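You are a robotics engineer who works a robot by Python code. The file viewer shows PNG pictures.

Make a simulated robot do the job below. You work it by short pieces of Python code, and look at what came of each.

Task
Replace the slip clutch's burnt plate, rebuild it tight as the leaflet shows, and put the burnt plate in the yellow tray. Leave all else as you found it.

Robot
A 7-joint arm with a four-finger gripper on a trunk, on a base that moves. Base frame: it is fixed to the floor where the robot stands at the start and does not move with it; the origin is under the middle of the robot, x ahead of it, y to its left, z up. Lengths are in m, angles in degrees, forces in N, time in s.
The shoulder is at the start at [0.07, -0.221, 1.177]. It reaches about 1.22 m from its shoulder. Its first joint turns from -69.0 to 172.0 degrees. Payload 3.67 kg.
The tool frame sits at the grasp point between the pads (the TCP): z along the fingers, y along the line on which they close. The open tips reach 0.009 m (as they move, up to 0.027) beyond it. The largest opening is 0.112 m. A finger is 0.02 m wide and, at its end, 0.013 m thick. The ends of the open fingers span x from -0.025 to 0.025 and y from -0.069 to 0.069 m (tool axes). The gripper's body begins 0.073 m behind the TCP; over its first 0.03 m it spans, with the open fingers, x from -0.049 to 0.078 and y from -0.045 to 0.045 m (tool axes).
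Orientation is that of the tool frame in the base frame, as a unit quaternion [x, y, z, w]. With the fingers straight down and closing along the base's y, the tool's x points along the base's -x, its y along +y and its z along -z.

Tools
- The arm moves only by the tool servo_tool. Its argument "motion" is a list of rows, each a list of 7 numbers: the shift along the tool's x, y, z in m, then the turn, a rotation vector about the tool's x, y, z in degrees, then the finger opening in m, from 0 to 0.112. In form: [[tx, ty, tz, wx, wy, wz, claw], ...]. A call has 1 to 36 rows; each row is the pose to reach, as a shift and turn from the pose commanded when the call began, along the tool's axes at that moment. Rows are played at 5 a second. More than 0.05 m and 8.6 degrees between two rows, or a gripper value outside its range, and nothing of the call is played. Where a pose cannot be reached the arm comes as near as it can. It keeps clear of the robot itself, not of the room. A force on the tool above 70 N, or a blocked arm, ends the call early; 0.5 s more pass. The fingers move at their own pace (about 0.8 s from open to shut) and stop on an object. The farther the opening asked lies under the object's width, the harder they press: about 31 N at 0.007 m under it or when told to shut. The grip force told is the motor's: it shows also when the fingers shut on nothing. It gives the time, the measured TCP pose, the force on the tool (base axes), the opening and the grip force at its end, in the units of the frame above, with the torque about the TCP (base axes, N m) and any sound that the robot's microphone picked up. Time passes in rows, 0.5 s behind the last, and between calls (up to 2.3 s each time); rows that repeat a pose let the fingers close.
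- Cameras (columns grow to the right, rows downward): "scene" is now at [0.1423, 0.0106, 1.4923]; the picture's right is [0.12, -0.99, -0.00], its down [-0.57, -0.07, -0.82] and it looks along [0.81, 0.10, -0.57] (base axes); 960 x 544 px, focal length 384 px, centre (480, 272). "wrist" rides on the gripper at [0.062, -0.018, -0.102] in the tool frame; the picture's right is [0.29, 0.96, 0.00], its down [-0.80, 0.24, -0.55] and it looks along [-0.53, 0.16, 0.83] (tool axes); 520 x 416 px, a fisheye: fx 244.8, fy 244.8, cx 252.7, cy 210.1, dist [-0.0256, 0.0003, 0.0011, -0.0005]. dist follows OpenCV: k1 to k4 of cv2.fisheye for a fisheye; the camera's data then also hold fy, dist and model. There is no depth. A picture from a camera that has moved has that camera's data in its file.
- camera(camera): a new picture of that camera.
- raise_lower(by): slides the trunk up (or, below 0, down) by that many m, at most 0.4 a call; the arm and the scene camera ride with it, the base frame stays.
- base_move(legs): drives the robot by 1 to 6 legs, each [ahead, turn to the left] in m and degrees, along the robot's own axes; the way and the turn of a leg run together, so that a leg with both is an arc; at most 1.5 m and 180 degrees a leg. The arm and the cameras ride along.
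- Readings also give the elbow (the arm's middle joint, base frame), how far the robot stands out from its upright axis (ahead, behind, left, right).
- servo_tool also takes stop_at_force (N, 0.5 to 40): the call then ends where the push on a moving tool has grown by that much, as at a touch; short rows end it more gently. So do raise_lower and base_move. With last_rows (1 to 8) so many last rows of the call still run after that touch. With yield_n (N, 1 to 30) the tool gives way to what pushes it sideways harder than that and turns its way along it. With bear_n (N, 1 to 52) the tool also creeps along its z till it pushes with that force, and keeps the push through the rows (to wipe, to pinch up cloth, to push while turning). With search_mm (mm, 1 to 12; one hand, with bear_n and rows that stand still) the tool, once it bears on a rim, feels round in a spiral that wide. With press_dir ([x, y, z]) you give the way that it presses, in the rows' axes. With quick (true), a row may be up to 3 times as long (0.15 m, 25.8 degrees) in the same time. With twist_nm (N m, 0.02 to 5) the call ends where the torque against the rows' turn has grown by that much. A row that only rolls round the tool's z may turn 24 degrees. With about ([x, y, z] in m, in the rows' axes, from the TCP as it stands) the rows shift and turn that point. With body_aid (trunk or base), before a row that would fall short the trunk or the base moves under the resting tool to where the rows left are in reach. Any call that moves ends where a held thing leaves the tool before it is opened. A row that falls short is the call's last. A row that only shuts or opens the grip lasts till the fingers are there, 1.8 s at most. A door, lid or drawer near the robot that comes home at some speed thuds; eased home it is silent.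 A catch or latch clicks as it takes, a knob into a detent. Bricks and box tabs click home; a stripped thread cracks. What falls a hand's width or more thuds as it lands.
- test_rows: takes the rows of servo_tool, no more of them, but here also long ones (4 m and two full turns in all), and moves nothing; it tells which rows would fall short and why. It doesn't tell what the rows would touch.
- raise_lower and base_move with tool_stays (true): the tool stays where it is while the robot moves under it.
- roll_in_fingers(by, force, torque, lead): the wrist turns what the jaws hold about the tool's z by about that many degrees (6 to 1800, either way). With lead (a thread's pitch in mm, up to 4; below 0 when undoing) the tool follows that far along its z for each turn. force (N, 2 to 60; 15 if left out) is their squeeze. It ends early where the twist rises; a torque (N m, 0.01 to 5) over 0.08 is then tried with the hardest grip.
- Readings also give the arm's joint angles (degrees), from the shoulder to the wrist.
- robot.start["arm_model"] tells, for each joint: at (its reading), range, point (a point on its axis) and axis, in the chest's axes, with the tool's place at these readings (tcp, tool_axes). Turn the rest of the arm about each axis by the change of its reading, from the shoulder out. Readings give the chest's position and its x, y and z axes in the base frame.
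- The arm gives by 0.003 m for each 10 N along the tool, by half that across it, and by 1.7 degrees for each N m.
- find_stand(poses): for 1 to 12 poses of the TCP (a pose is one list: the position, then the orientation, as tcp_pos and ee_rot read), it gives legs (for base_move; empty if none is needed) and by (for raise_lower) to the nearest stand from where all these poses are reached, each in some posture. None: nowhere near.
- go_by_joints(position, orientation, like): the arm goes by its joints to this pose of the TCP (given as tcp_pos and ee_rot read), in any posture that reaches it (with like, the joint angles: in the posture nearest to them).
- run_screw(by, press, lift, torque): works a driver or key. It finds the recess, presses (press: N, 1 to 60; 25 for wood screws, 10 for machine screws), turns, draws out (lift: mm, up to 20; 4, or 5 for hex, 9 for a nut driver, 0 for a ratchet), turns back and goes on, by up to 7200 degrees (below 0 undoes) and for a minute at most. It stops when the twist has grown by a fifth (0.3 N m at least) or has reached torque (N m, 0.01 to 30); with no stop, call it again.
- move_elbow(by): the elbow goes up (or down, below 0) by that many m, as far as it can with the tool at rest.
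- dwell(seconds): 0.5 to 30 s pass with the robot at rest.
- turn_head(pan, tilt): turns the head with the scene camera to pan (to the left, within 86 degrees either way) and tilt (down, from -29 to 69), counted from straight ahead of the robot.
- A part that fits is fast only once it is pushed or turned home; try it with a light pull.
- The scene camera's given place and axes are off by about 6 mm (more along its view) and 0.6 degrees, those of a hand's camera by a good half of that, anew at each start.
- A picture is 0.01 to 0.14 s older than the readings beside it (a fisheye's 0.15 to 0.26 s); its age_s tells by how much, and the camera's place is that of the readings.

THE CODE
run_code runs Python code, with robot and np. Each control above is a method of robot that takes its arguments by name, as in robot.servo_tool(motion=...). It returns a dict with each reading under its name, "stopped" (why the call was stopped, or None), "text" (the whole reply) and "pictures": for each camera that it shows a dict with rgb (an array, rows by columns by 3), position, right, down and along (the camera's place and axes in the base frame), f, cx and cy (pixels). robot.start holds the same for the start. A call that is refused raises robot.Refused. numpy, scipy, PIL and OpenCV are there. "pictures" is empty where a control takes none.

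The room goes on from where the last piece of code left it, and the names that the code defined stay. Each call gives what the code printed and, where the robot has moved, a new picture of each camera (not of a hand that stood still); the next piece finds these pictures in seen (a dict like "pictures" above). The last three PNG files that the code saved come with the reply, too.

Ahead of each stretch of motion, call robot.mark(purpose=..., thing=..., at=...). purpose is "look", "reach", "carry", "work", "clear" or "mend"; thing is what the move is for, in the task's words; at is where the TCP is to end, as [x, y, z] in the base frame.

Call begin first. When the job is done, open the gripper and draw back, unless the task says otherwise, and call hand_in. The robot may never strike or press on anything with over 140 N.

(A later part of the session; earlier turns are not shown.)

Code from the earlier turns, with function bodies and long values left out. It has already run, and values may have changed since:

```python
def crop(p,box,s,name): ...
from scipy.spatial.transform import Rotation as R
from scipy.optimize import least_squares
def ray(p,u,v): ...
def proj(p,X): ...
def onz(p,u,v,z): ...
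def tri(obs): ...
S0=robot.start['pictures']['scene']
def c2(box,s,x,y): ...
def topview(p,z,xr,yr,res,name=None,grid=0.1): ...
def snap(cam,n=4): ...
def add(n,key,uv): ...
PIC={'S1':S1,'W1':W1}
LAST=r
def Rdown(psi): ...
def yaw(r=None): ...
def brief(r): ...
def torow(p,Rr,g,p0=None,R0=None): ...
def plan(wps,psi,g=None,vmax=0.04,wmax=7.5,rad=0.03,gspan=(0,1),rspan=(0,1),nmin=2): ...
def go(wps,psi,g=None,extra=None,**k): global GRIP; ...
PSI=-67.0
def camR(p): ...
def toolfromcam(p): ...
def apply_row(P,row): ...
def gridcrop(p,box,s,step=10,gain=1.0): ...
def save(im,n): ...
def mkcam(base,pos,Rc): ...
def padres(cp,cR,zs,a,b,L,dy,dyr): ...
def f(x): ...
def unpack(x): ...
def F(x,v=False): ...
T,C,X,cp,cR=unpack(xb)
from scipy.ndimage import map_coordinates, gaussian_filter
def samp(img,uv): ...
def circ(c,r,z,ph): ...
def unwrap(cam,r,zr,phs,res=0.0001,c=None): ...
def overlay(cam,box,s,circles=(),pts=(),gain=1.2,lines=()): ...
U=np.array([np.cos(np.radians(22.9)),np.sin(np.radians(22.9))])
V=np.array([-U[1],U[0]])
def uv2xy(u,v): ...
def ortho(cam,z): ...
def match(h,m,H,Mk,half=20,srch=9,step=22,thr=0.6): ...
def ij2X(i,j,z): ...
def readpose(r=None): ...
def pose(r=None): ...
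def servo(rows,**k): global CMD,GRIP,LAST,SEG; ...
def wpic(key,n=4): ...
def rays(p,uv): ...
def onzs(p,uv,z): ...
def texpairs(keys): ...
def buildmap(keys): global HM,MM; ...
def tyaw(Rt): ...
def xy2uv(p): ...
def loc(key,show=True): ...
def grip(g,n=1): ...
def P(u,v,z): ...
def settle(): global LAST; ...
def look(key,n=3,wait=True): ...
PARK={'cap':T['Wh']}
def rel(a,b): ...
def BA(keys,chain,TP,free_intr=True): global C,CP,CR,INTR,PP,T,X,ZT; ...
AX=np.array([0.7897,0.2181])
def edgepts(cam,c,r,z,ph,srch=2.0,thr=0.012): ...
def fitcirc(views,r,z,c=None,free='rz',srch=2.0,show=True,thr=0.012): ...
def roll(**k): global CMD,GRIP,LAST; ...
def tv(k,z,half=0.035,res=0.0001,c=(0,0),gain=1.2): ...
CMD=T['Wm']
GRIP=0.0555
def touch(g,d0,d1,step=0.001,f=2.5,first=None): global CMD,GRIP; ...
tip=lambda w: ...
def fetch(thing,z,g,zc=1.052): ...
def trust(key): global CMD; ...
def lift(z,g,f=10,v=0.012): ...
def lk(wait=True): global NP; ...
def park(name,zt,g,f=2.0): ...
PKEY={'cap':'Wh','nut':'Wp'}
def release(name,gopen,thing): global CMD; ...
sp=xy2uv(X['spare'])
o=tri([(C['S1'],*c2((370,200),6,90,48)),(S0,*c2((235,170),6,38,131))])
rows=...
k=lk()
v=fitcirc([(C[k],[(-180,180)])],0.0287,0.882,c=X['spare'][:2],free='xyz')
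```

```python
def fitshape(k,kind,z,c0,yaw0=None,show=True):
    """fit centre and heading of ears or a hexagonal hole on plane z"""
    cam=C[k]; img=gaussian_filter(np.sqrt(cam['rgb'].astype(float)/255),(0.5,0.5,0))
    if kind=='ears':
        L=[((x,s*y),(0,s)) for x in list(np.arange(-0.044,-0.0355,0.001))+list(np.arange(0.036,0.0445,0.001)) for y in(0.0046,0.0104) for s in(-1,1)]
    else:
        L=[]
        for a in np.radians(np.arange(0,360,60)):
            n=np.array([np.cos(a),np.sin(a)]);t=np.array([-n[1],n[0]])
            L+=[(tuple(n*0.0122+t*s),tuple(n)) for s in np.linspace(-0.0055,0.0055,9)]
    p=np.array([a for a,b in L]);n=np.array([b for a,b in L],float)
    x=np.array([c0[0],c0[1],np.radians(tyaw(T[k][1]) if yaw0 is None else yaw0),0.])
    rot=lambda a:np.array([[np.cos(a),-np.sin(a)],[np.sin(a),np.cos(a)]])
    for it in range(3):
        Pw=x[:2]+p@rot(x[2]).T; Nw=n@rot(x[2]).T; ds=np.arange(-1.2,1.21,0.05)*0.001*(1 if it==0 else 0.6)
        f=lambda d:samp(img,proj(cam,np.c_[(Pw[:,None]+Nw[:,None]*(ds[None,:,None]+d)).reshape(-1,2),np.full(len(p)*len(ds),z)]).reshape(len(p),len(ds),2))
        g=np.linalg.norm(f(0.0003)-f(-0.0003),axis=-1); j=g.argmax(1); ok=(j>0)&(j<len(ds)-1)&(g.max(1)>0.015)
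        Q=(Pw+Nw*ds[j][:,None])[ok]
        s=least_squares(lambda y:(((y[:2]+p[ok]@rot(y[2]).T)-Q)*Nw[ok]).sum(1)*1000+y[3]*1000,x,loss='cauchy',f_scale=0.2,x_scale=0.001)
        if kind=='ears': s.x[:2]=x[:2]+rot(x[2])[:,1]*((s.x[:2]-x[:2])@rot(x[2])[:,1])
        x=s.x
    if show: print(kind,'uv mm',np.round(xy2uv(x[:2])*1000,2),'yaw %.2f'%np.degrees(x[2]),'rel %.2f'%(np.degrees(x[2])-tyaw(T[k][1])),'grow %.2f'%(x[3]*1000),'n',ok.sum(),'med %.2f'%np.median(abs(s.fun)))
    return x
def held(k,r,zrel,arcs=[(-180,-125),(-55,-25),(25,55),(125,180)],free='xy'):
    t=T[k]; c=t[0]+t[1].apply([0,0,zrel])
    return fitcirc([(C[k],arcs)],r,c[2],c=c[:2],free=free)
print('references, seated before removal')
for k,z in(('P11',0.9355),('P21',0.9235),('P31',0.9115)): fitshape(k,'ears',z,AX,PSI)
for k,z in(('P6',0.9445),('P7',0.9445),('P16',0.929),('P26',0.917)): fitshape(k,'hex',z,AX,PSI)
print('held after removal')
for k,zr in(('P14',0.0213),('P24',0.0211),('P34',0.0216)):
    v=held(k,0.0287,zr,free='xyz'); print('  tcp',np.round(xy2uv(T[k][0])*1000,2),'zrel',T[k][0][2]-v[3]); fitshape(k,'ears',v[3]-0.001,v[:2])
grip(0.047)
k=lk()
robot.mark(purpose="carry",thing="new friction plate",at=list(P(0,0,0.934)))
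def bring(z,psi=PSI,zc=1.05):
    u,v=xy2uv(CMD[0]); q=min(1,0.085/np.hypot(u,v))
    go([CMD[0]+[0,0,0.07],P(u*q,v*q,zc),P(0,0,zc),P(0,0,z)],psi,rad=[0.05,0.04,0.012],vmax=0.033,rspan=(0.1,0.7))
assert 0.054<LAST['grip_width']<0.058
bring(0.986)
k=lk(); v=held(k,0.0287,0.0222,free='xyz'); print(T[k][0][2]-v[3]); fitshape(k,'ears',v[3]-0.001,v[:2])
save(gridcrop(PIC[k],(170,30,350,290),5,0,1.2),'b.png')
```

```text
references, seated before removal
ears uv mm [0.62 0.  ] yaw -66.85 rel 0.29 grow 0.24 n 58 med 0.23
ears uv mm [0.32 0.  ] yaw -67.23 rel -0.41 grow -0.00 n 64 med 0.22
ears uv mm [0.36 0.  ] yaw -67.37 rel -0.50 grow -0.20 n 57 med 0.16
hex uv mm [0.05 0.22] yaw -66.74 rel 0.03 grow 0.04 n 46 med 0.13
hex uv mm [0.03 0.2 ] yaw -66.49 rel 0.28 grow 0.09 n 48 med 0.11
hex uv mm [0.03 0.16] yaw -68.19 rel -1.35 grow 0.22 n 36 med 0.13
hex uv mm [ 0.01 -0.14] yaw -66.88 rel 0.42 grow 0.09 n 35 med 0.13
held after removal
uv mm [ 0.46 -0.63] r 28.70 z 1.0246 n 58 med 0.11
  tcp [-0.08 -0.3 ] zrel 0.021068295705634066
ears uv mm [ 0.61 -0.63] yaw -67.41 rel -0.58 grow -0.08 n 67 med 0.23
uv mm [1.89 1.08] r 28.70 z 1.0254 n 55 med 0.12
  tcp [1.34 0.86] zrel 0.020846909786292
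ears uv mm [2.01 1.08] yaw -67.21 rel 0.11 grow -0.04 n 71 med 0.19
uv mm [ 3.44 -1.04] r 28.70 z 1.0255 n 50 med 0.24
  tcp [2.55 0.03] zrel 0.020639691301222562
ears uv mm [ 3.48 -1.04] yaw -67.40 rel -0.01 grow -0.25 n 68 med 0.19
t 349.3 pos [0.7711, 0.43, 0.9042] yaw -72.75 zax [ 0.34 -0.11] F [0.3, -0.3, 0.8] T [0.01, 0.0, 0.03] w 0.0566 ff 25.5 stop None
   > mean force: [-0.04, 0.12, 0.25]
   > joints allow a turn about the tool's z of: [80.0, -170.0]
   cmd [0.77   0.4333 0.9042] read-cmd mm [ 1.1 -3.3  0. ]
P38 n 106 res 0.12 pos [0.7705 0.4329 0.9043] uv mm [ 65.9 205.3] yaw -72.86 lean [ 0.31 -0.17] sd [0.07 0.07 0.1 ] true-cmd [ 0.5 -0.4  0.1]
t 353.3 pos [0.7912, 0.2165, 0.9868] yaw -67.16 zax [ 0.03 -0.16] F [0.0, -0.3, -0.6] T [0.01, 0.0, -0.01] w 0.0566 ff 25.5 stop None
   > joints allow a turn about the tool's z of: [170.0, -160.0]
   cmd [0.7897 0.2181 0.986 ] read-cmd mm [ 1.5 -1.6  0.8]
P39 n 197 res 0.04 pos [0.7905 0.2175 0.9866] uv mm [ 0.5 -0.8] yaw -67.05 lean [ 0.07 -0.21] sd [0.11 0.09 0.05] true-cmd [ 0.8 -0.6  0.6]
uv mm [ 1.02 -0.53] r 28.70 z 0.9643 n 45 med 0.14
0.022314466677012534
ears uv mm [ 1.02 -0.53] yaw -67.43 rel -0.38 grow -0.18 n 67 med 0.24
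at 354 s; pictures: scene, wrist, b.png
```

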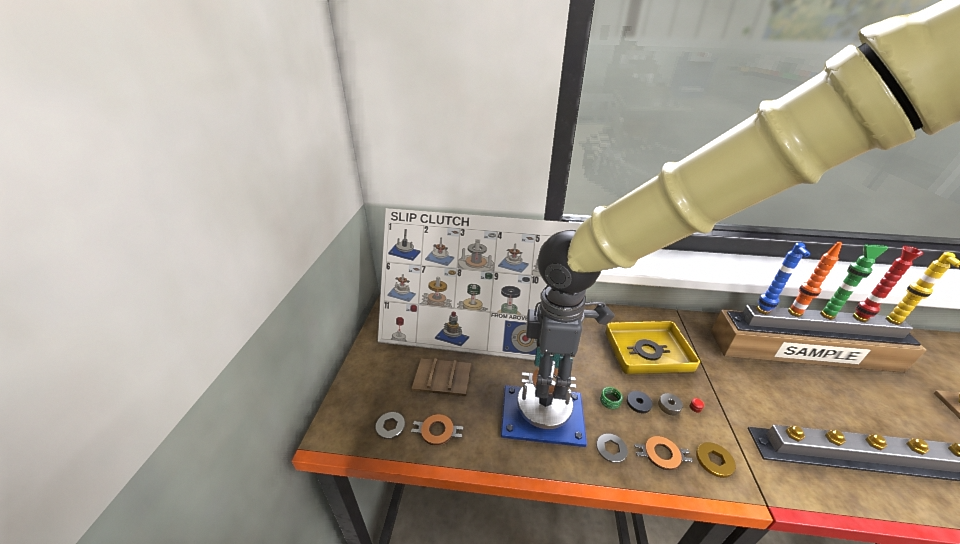

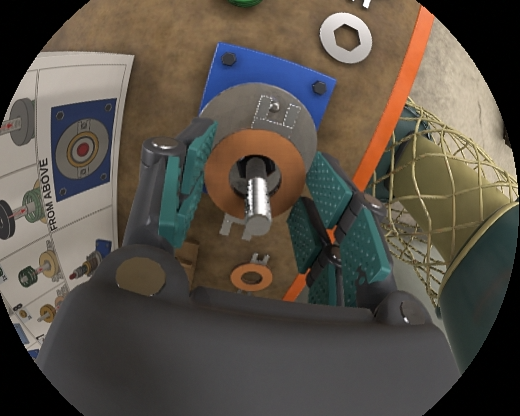

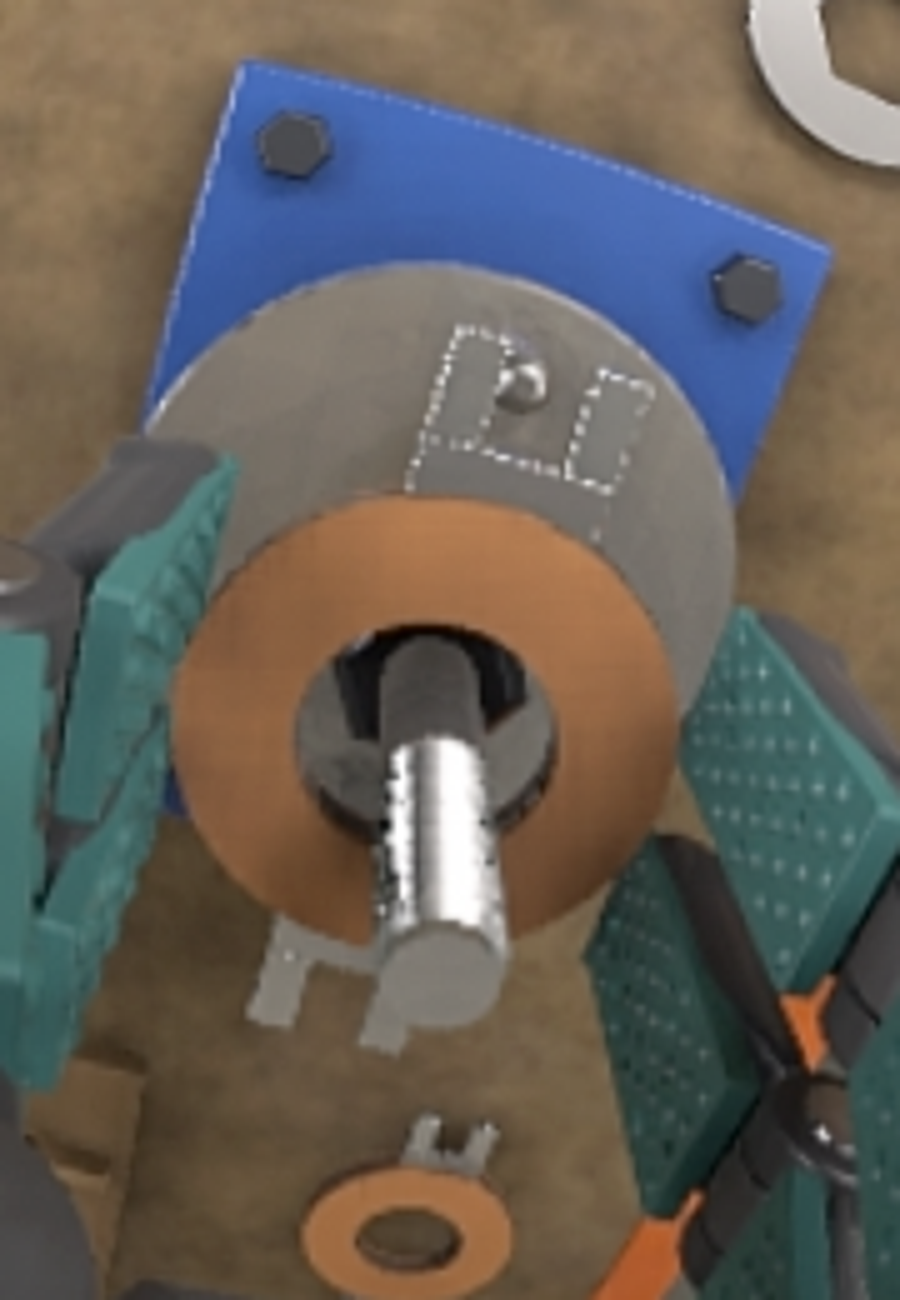

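```python
TGT=np.array([0.00015,0.0])
def align(k,v,z,gain=0.7,dyaw=0.0):
    global CMD
    trust(k); e=uv2xy(*TGT)-v[:2]
    p=np.r_[CMD[0][:2]+gain*e,z]; Rn=R.from_euler('z',dyaw,degrees=True)*CMD[1]
    return go([p],Rn,vmax=0.004,stop_at_force=3)
def push(z,g,f=3.0,step=0.002,fine=0.004):
    """straight down to z, gently, ending at a touch"""
    global CMD,GRIP
    c=CMD; d=c[0][2]-z; zs=list(np.arange(step,d-fine,step)); zs+=list(np.arange((zs[-1] if zs else 0)+0.001,d+1e-6,0.001))
    r=servo([torow(c[0]-[0,0,a],c[1],g) for a in zs],stop_at_force=f); GRIP=g
    if r['stopped']: CMD=(np.array([c[0][0],c[0][1],r['tcp_pos'][2]]),c[1])
    return r
align(k,v,0.9765)
k=lk(); v=held(k,0.0287,0.0223); x=fitshape(k,'ears',v[3]-0.001,v[:2])
```

```text
t 354.9 pos [0.7905, 0.2157, 0.9771] yaw -67.16 zax [-0.06 -0.1 ] F [0.9, 0.4, -0.5] T [0.01, 0.0, 0.01] w 0.0566 ff 25.4 stop None
   > joints allow a turn about the tool's z of: [170.0, -160.0]
   cmd [0.7898 0.2176 0.9765] read-cmd mm [ 0.7 -1.9  0.6]
P40 n 183 res 0.05 pos [0.7906 0.2167 0.9768] uv mm [ 0.3 -1.6] yaw -67.06 lean [ 0.07 -0.22] sd [0.11 0.09 0.05] true-cmd [ 0.8 -0.9  0.3]
uv mm [ 0.78 -1.31] r 28.70 z 0.9545 n 48 med 0.15
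ears uv mm [ 0.88 -1.31] yaw -67.39 rel -0.33 grow -0.21 n 59 med 0.23
at 355 s; pictures: scene, wrist
```

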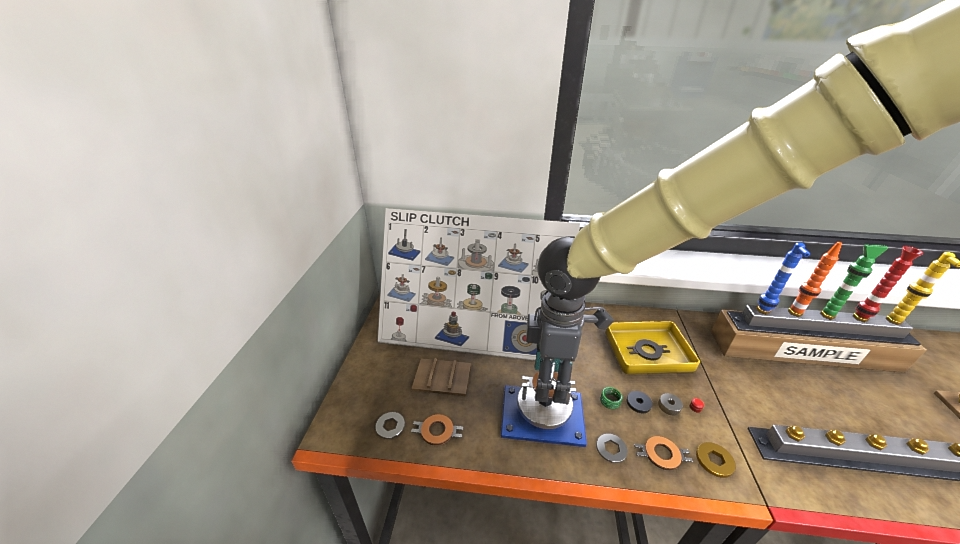

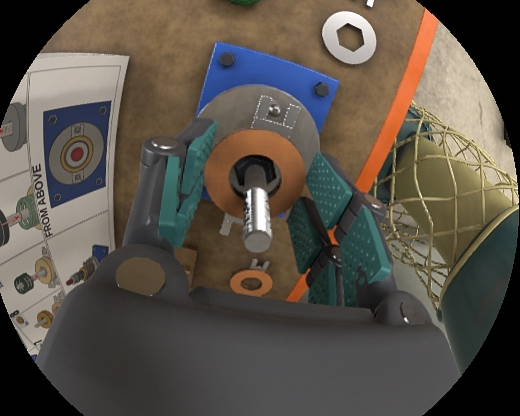

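```python
align(k,v,0.974,gain=0.8)
k=lk(); v=held(k,0.0287,0.0223); x=fitshape(k,'ears',v[3]-0.001,v[:2]); brief(LAST)
```

```text
t 356.2 pos [0.789, 0.2168, 0.9729] yaw -67.25 zax [-0.06 -0.1 ] F [0.0, 0.6, -1.0] T [0.01, 0.02, 0.03] w 0.0566 ff 25.2 stop None
   > joints allow a turn about the tool's z of: [170.0, -160.0]
   cmd [0.7897 0.2175 0.974 ] read-cmd mm [-0.7 -0.7 -1.1]
P41 n 176 res 0.05 pos [0.7892 0.2176 0.9731] uv mm [-0.6 -0.3] yaw -67.06 lean [ 0.08 -0.21] sd [0.11 0.09 0.05] true-cmd [-0.5  0.1 -0.9]
uv mm [-0.11  0.03] r 28.70 z 0.9508 n 51 med 0.11
ears uv mm [-0.04  0.03] yaw -67.17 rel -0.11 grow 0.04 n 57 med 0.21
t 356.7 pos [0.789, 0.2168, 0.9731] yaw -67.16 zax [ 0.03 -0.16] F [0.4, -0.2, -1.3] T [0.01, 0.0, 0.0] w 0.0566 ff 25.0 stop None
   > mean force: [-0.24, -0.35, -0.95]
at 357 s; pictures: scene, wrist
```

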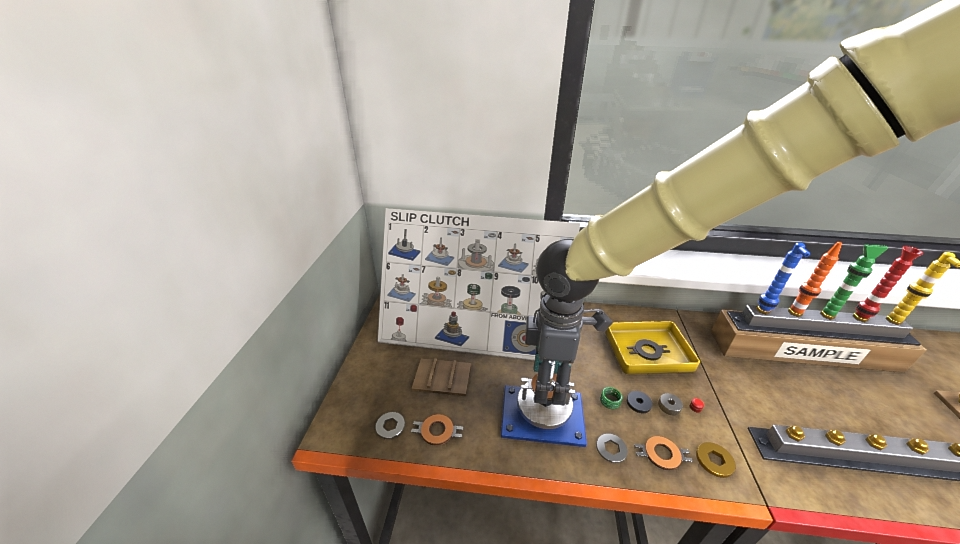

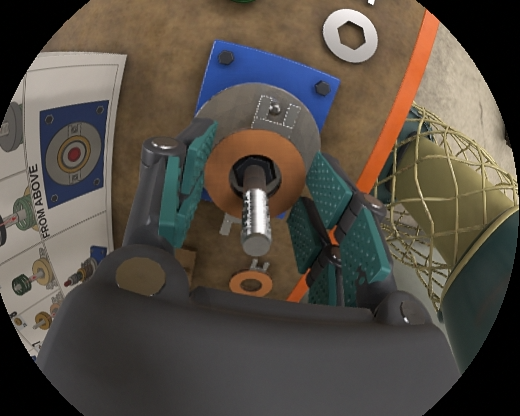

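```python
robot.mark(purpose="work",thing="new friction plate",at=list(P(0,0,0.934)))
trust('P41')
r=push(0.932,0.047,f=3.0,step=0.0025,fine=0.006)
k=lk(); brief(LAST); v=held(k,0.0287,0.0223,free='xyz'); x=fitshape(k,'ears',v[3]-0.001,v[:2])
save(tv(k,0.9115,0.055,0.0001),'b.png')
```

```text
t 357.9 pos [0.7897, 0.2166, 0.9717] yaw -67.16 zax [ 0.03 -0.16] F [0.3, -0.2, -0.2] T [0.02, 0.01, -0.03] w 0.0566 ff 25.1 stop stopped in row 3: the force on the tool changed by as much as was asked; the commanded pose now lies on the row's line, as far along as the tool got
   > joints allow a turn about the tool's z of: [170.0, -160.0]
   > stopped in row 3: the force on the tool changed by as much as was asked; the commanded pose now lies on the row's line, as far along as the tool got
P42 n 172 res 0.04 pos [0.7896 0.218  0.9704] uv mm [-0.1 -0. ] yaw -67.06 lean [ 0.09 -0.22] sd [0.1  0.08 0.05] true-cmd [ 0.4  0.4 -1.3]
t 358.4 pos [0.7896, 0.2164, 0.9717] yaw -67.16 zax [ 0.03 -0.16] F [0.4, -0.2, -0.8] T [-0.01, 0.01, 0.02] w 0.0566 ff 25.4 stop None
   > mean force: [0.01, -0.19, -0.48]
uv mm [0.45 0.27] r 28.70 z 0.9479 n 49 med 0.11
ears uv mm [0.47 0.27] yaw -67.18 rel -0.12 grow 0.05 n 59 med 0.24
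at 358 s; pictures: scene, wrist, b.png
```

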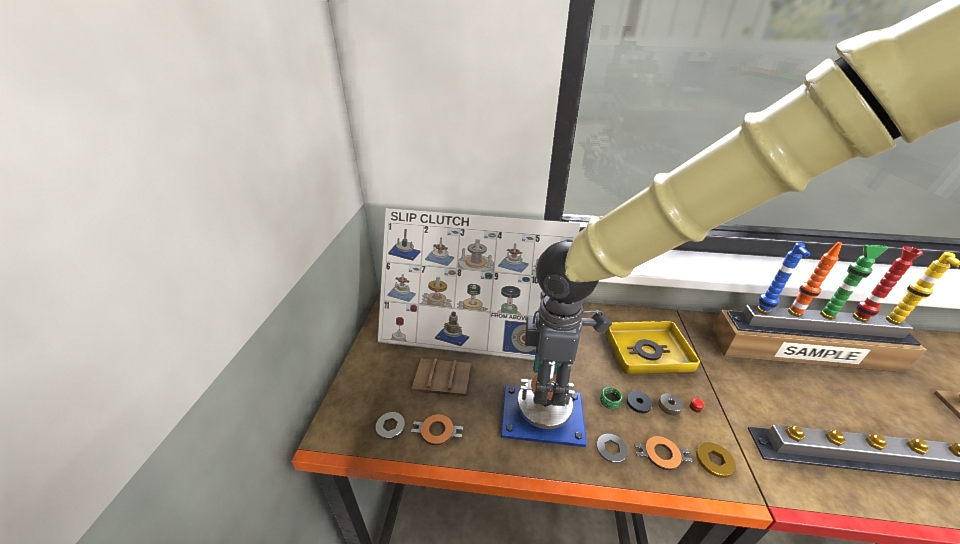

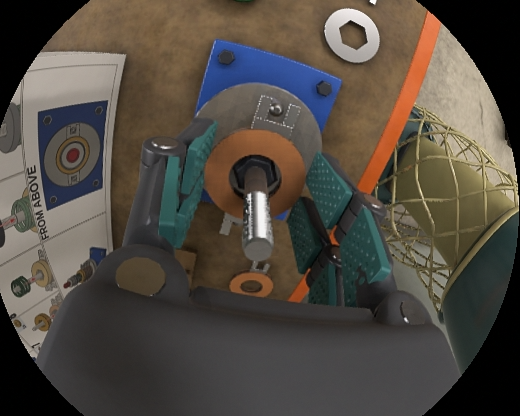

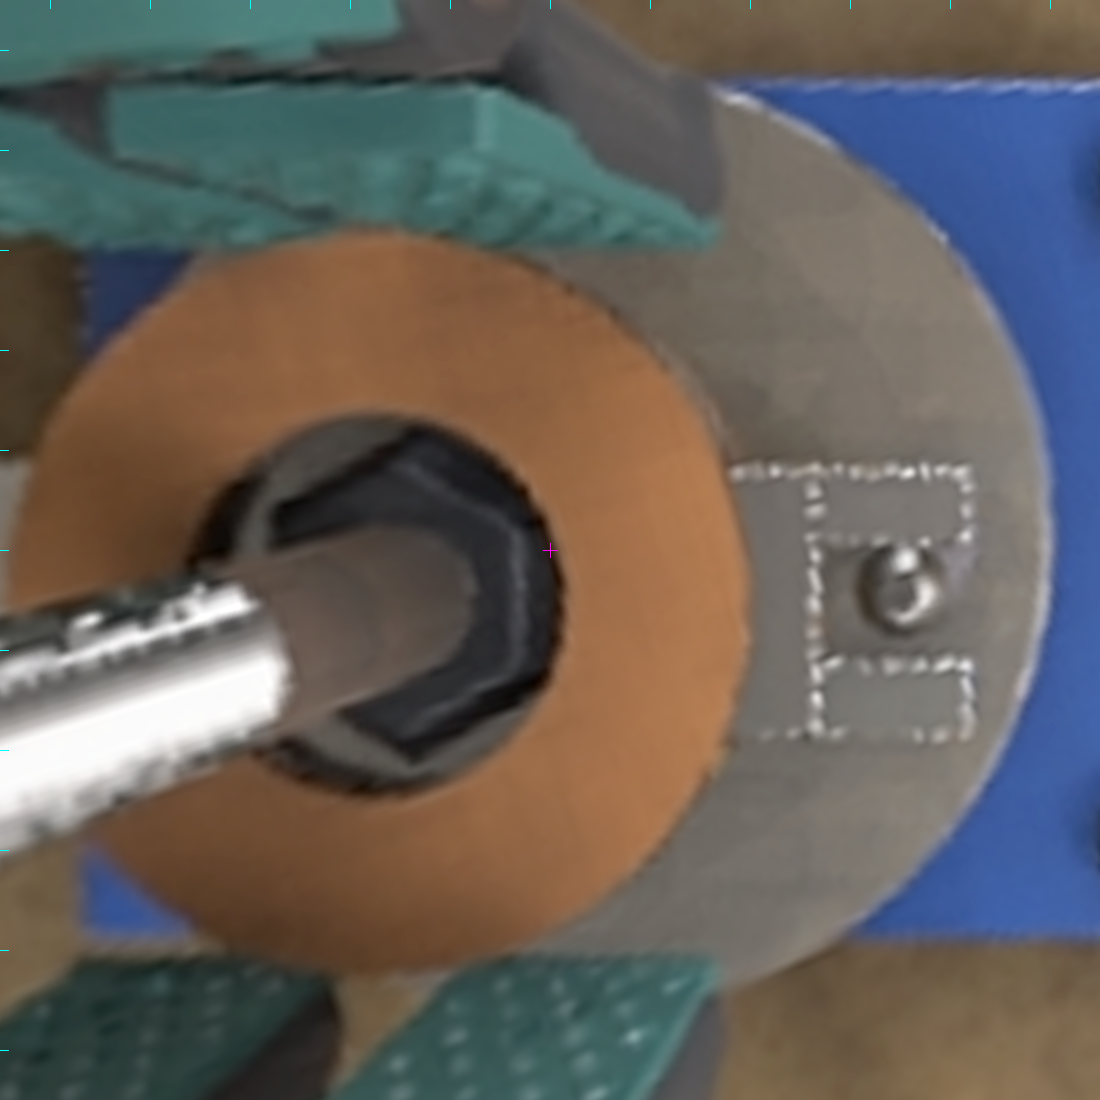

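```python
trust(k); CMD=(CMD[0]+np.r_[U*0.0002,0],CMD[1])
c=CMD; base=np.r_[c[0][:2]-U*0.0002-V*0.0002,c[0][2]]
zs=[0.001,0.002,0.003,0.004,0.0055,0.007,0.009,0.011]
r=servo([torow(base-[0,0,a],c[1],0.047) for a in zs],stop_at_force=5)
k=lk(); brief(LAST); v=held(k,0.0287,0.0223,free='xyz'); x=fitshape(k,'ears',v[3]-0.001,v[:2])
save(tv(k,v[3],0.055,0.0001),'b.png')
```

```text
t 360.4 pos [0.7904, 0.216, 0.9597] yaw -67.16 zax [ 0.03 -0.16] F [-0.8, 0.1, -1.4] T [-0.02, 0.0, -0.02] w 0.0566 ff 25.3 stop None
   > joints allow a turn about the tool's z of: [170.0, -160.0]
   cmd [0.7897 0.2179 0.9594] read-cmd mm [ 0.7 -1.9  0.3]
P43 n 165 res 0.05 pos [0.7894 0.218  0.959 ] uv mm [-0.3  0. ] yaw -67.07 lean [ 0.06 -0.2 ] sd [0.1  0.08 0.05] true-cmd [-0.2  0.2 -0.4]
t 360.9 pos [0.7904, 0.2159, 0.9597] yaw -67.16 zax [ 0.03 -0.16] F [0.0, -1.4, -0.8] T [0.01, 0.02, 0.0] w 0.0566 ff 25.0 stop None
   > mean force: [-0.2, 0.03, -0.69]
uv mm [0.16 0.41] r 28.70 z 0.9367 n 44 med 0.11
ears uv mm [0.4  0.41] yaw -67.56 rel -0.50 grow -0.07 n 62 med 0.25
at 361 s; pictures: scene, wrist, b.png
```

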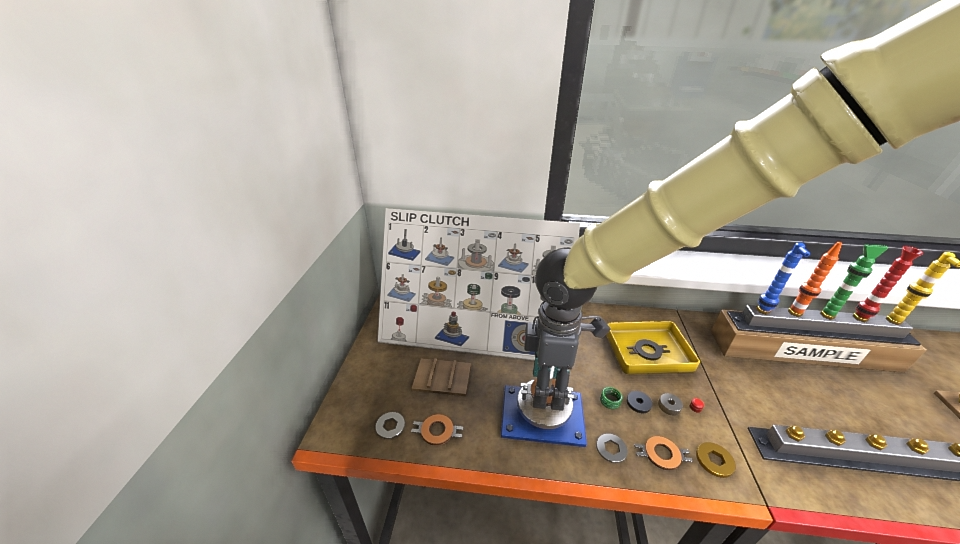

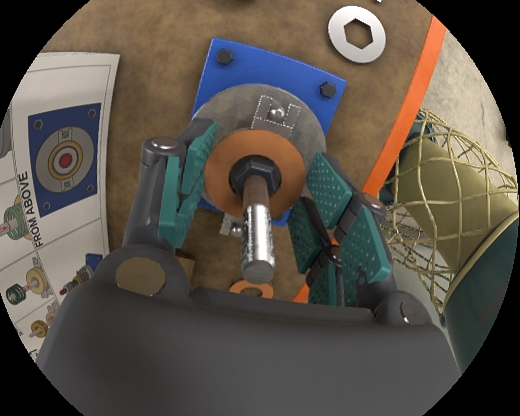

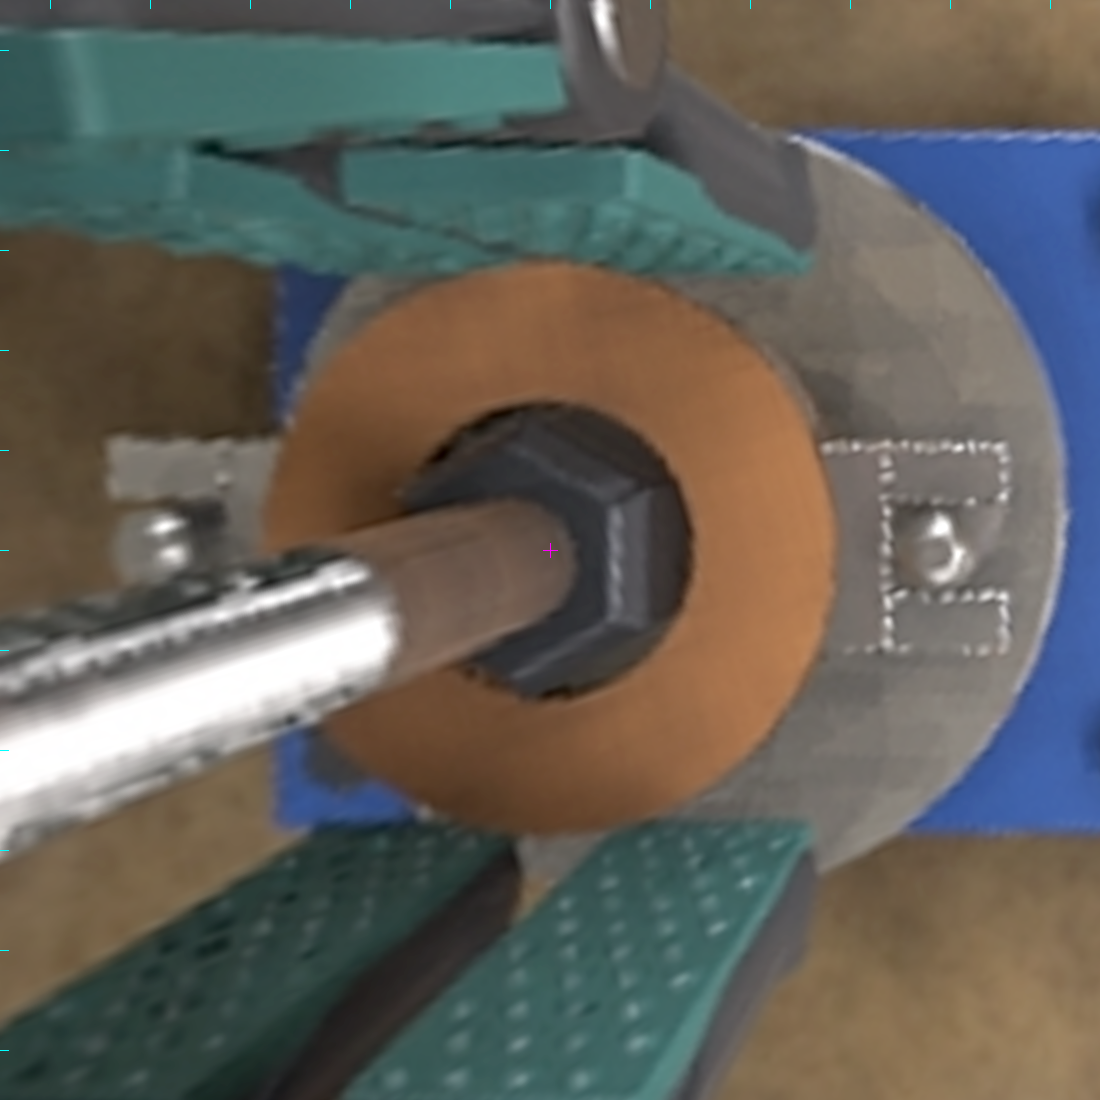

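```python
trust(k)
r=push(0.9315,0.047,f=5.0,step=0.003,fine=0.006)
k=lk(); brief(LAST); v=held(k,0.0287,0.0223,free='xyz'); x=fitshape(k,'ears',v[3]-0.001,v[:2])
save(tv(k,0.912,0.055,0.0001),'b.png')
```

```text
t 364.3 pos [0.79, 0.2157, 0.9359] yaw -67.16 zax [ 0. -0.] F [-0.6, 0.9, 1.0] T [0.06, 0.01, -0.02] w 0.0566 ff 25.5 stop stopped in row 13: the force on the tool changed by as much as was asked; the commanded pose now lies on the row's line, as far along as the tool got
   > joints allow a turn about the tool's z of: [170.0, -160.0]
   > stopped in row 13: the force on the tool changed by as much as was asked; the commanded pose now lies on the row's line, as far along as the tool got
P44 n 147 res 0.06 pos [0.7894 0.217  0.9343] uv mm [-0.7 -0.9] yaw -67.04 lean [ 0.1  -0.16] sd [0.08 0.06 0.05] true-cmd [-0.  -1.1 -1.6]
t 364.8 pos [0.79, 0.2157, 0.9359] yaw -67.16 zax [ 0. -0.] F [-0.9, 0.7, 1.8] T [0.05, -0.03, 0.01] w 0.0566 ff 24.9 stop None
   > mean force: [-0.16, 0.55, 0.34]
uv mm [-0.2  -0.78] r 28.70 z 0.9121 n 36 med 0.20
ears uv mm [-0.2  -0.78] yaw -67.19 rel -0.15 grow 0.13 n 54 med 0.18
at 365 s; pictures: scene, wrist, b.png
```

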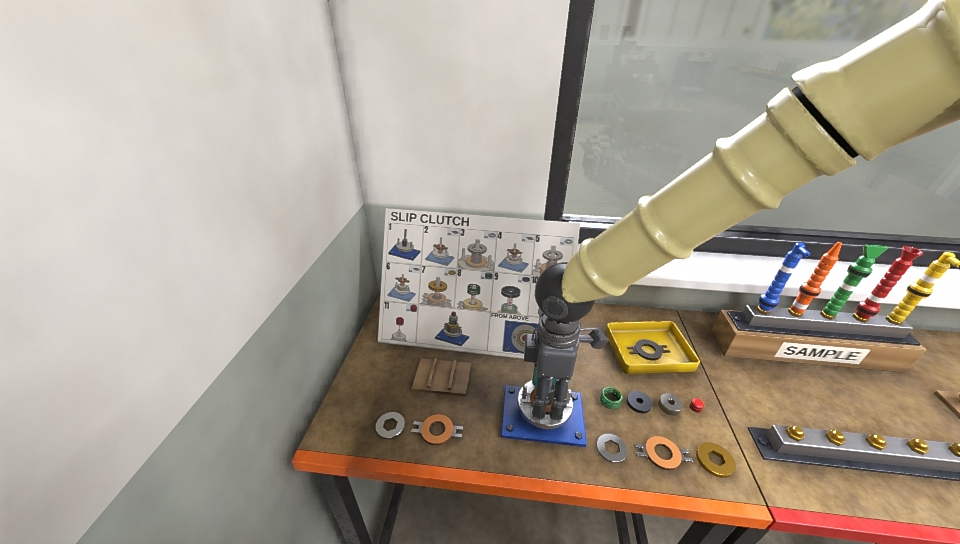

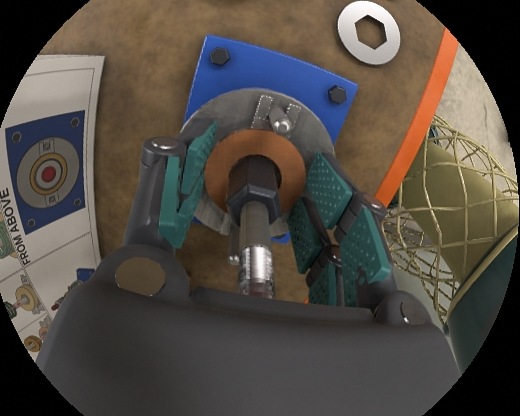

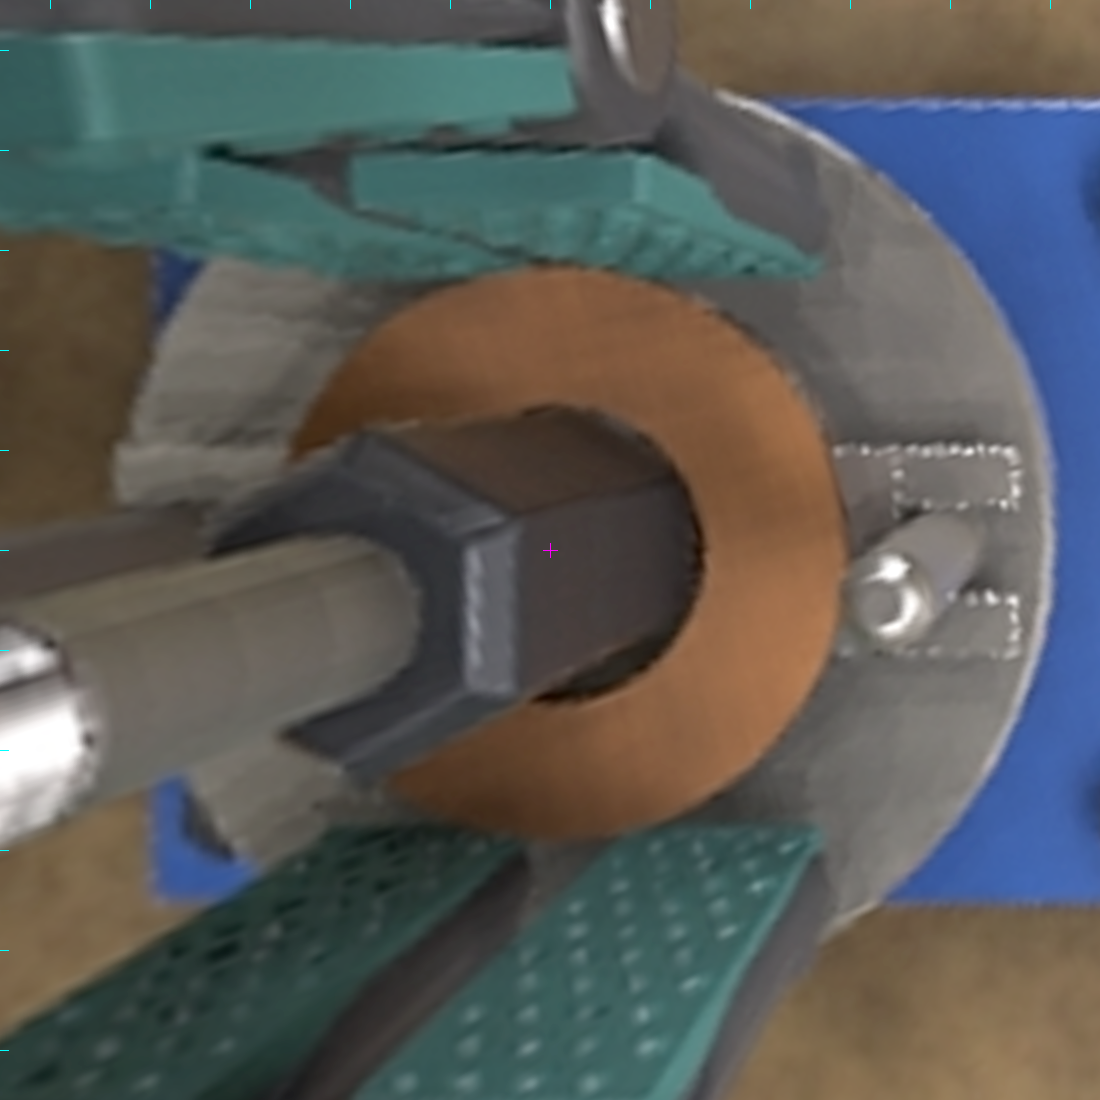

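```python
def leave(k,gopen,thing):
    global CMD
    CMD=(T[k][0].copy(),CMD[1])
    robot.mark(purpose="clear",thing=thing,at=list(CMD[0]+[0,0,0.1]))
    grip(gopen)
def tospot(name,g,thing,above=0.012,zc=1.045):
    p=PARK[name][0]; s=xy2uv(p); q=min(1,0.085/np.hypot(*s))
    robot.mark(purpose="reach",thing=thing,at=list(p))
    go([np.r_[CMD[0][:2],zc+0.005],P(s[0]*q,s[1]*q,zc),P(*s,0.965),p+[0,0,above]],PSI,g,rad=[0.02,0.04,0.04],gspan=(0.25,1))
    return lk()
def rel_of(k,v): return T[k][1].inv().apply(np.r_[v[:2],v[3]]-T[k][0])
def onto(k,v,zrel,g,dyaw=0.0,gain=0.85):
    trust(k); Rn=R.from_euler('z',dyaw,degrees=True)*CMD[1]
    goal=np.r_[v[:2],v[3]]-Rn.apply([0,-0.0004,zrel]); e=goal-CMD[0]; e[:2]*=gain
    go([CMD[0]+[e[0],e[1],e[2]*0.55],CMD[0]+e],Rn,g,vmax=0.004,rad=0.004,stop_at_force=6)
    return lk()
leave(k,0.067,'new friction plate')
k=tospot('S1',0.066,'lower steel plate')
v=fitcirc([(C[k],[(-180,-60),(60,180)])],0.026,0.8635,c=PARK['S1'][0][:2],free='xyz'); x=fitshape(k,'hex',v[3],v[:2],PSI)
save(tv(k,v[3],0.045,0.0001,c=xy2uv(v[:2])),'a.png')
```

```text
t 365.4 pos [0.7881, 0.2162, 0.9356] yaw -67.16 zax [ 0. -0.] F [-1.5, 0.6, -0.5] T [0.0, 0.01, 0.03] w 0.0662 ff 0.2 stop None
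   > mean force: [-0.38, 0.45, 0.14]
   > joints allow a turn about the tool's z of: [170.0, -160.0]
   cmd [0.7894 0.217  0.9343] read-cmd mm [-1.3 -0.8  1.3]
t 369.1 pos [0.6295, 0.4541, 0.8995] yaw -67.16 zax [ 0. -0.] F [0.1, -0.4, -0.1] T [0.04, 0.04, 0.01] w 0.0662 ff 0.0 stop None
   > joints allow a turn about the tool's z of: [20.0, -180.0]
   cmd [0.6313 0.4549 0.8982] read-cmd mm [-1.8 -0.8  1.3]
P45 n 103 res 0.18 pos [0.6297 0.4557 0.8978] uv mm [-54.9 281.2] yaw -67.09 lean [ 0.16 -0.03] sd [0.06 0.06 0.09] true-cmd [-1.6  0.8 -0.4]
uv mm [-54.57 280.33] r 26.00 z 0.8622 n 80 med 0.10
hex uv mm [-54.58 280.34] yaw -68.16 rel -1.07 grow 0.14 n 54 med 0.10
at 370 s; pictures: scene, wrist, a.png
```

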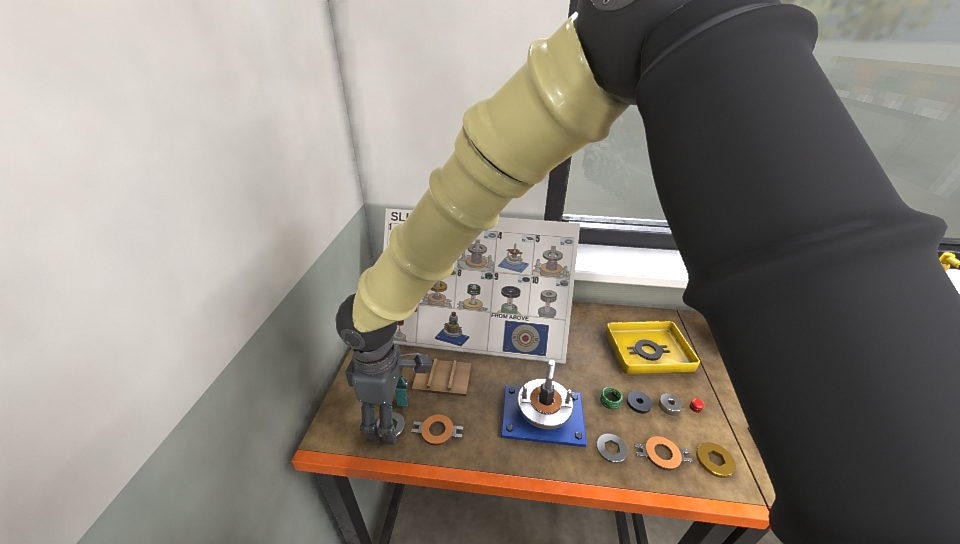

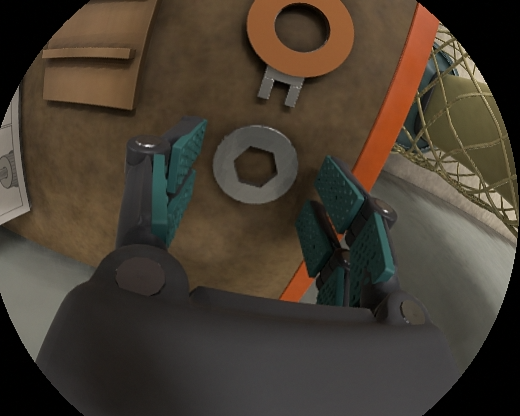

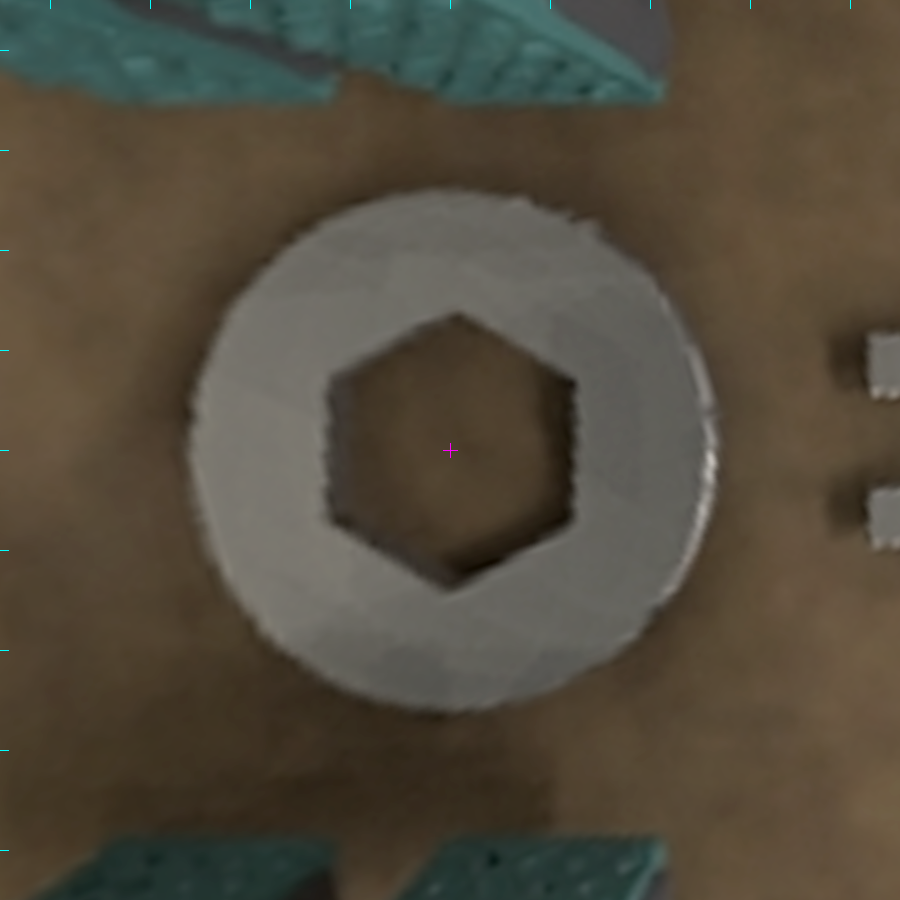

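```python
ARC=[(-180,-125),(-55,55),(125,180)]
ZR={}
for n,r_,z_ in(('S1',0.026,0.0226),('S2',0.026,0.023),('F2',0.0287,0.021),('F3',0.0287,0.021),('gold',0.029,0.020)):
    kk=PKEY[n]; vv=held(kk,r_,z_,arcs=ARC,free='xyz'); ZR[n]=T[kk][0][2]-vv[3]; print(n,np.round(rel_of(kk,vv)*1000,2))
v=fitcirc([(C[k],ARC)],0.026,0.8635,c=v[:2],free='xyz')
k=onto(k,v,ZR['S1'],0.062)
v=fitcirc([(C[k],ARC)],0.026,v[3],c=v[:2],free='xyz'); print(np.round(rel_of(k,v)*1000,2))
```

```text
uv mm [-53.42 279.49] r 26.00 z 0.8638 n 75 med 0.18
S1 [ 0.3  -0.31 22.45]
uv mm [ -51.78 -119.03] r 26.00 z 0.8632 n 75 med 0.15
S2 [ 1.32 -0.13 23.43]
uv mm [-53.52 191.63] r 28.70 z 0.8663 n 75 med 0.13
F2 [ 0.02 -0.39 20.45]
uv mm [ -50.78 -205.75] r 28.70 z 0.8666 n 75 med 0.10
F3 [ 0.6  -0.38 20.64]
uv mm [ -53.32 -291.74] r 29.00 z 0.8671 n 75 med 0.19
gold [-0.93 -0.19 19.93]
uv mm [-54.38 279.43] r 26.00 z 0.8635 n 75 med 0.20
t 370.7 pos [0.6306, 0.4528, 0.8867] yaw -67.00 zax [-0.29  0.19] F [0.0, -0.2, -0.1] T [-0.03, 0.02, 0.0] w 0.0626 ff 0.0 stop None
   > joints allow a turn about the tool's z of: [10.0, -180.0]
   cmd [0.6303 0.4544 0.886 ] read-cmd mm [ 0.3 -1.6  0.7]
P46 n 99 res 0.20 pos [0.6307 0.4554 0.8866] uv mm [-54.1 280.5] yaw -67.06 lean [-0.19  0.45] sd [0.06 0.06 0.09] true-cmd [0.4 1.  0.6]
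uv mm [-54.36 279.4 ] r 26.00 z 0.8636 n 75 med 0.11
[ 1.29  0.23 22.96]
at 371 s; pictures: scene, wrist
```

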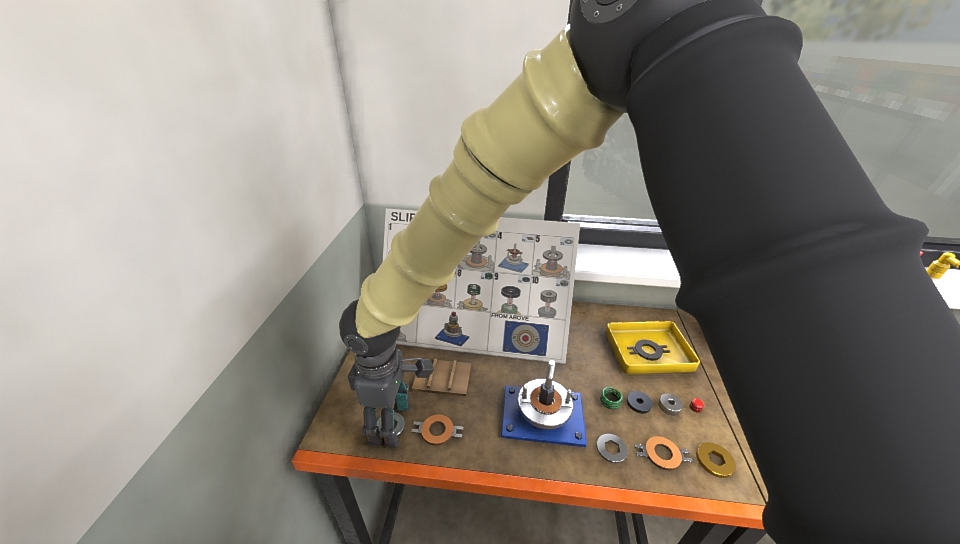

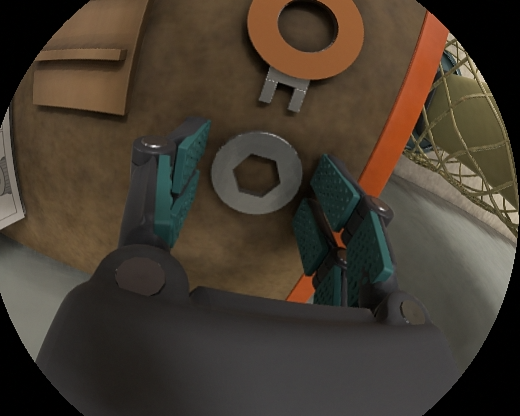

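```python
grip(0.041)
assert 0.048<LAST['grip_width']<0.053
robot.mark(purpose="carry",thing="lower steel plate",at=list(P(0,0,0.94)))
CMD=(CMD[0]+np.r_[-0.0015*V,0],CMD[1])
bring(0.982,psi=PSI+0.6)
k=lk(); v=held(k,0.026,0.023,arcs=ARC,free='xyz'); print(np.round(rel_of(k,v)*1000,2)); x=fitshape(k,'hex',v[3],v[:2],PSI)
save(tv(k,v[3],0.045,0.0001),'a.png')
```

```text
t 371.8 pos [0.6307, 0.4526, 0.8867] yaw -67.16 zax [-0.35  0.51] F [-1.0, 0.1, 0.0] T [0.02, 0.03, -0.01] w 0.0505 ff 25.0 stop None
   > mean force: [-0.05, 0.41, 0.13]
   > joints allow a turn about the tool's z of: [10.0, -180.0]
   cmd [0.6303 0.4544 0.886 ] read-cmd mm [ 0.4 -1.8  0.7]
t 375.9 pos [0.7902, 0.2196, 0.9829] yaw -66.02 zax [-0.45  0.15] F [-0.6, 1.2, -0.6] T [-0.01, 0.03, -0.03] w 0.0505 ff 25.1 stop None
   > joints allow a turn about the tool's z of: [170.0, -160.0]
   cmd [0.7897 0.2181 0.982 ] read-cmd mm [0.5 1.5 0.9]
P47 n 201 res 0.05 pos [0.7905 0.2191 0.9822] uv mm [1.2 0.6] yaw -66.04 lean [-0.38  0.11] sd [0.11 0.08 0.05] true-cmd [0.8 1.  0.2]
uv mm [1.17 1.05] r 26.00 z 0.9570 n 55 med 0.16
[-0.34 -0.15 25.16]
hex uv mm [0.94 0.91] yaw -66.26 rel -0.22 grow 0.25 n 43 med 0.13
at 376 s; pictures: scene, wrist, a.png
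```

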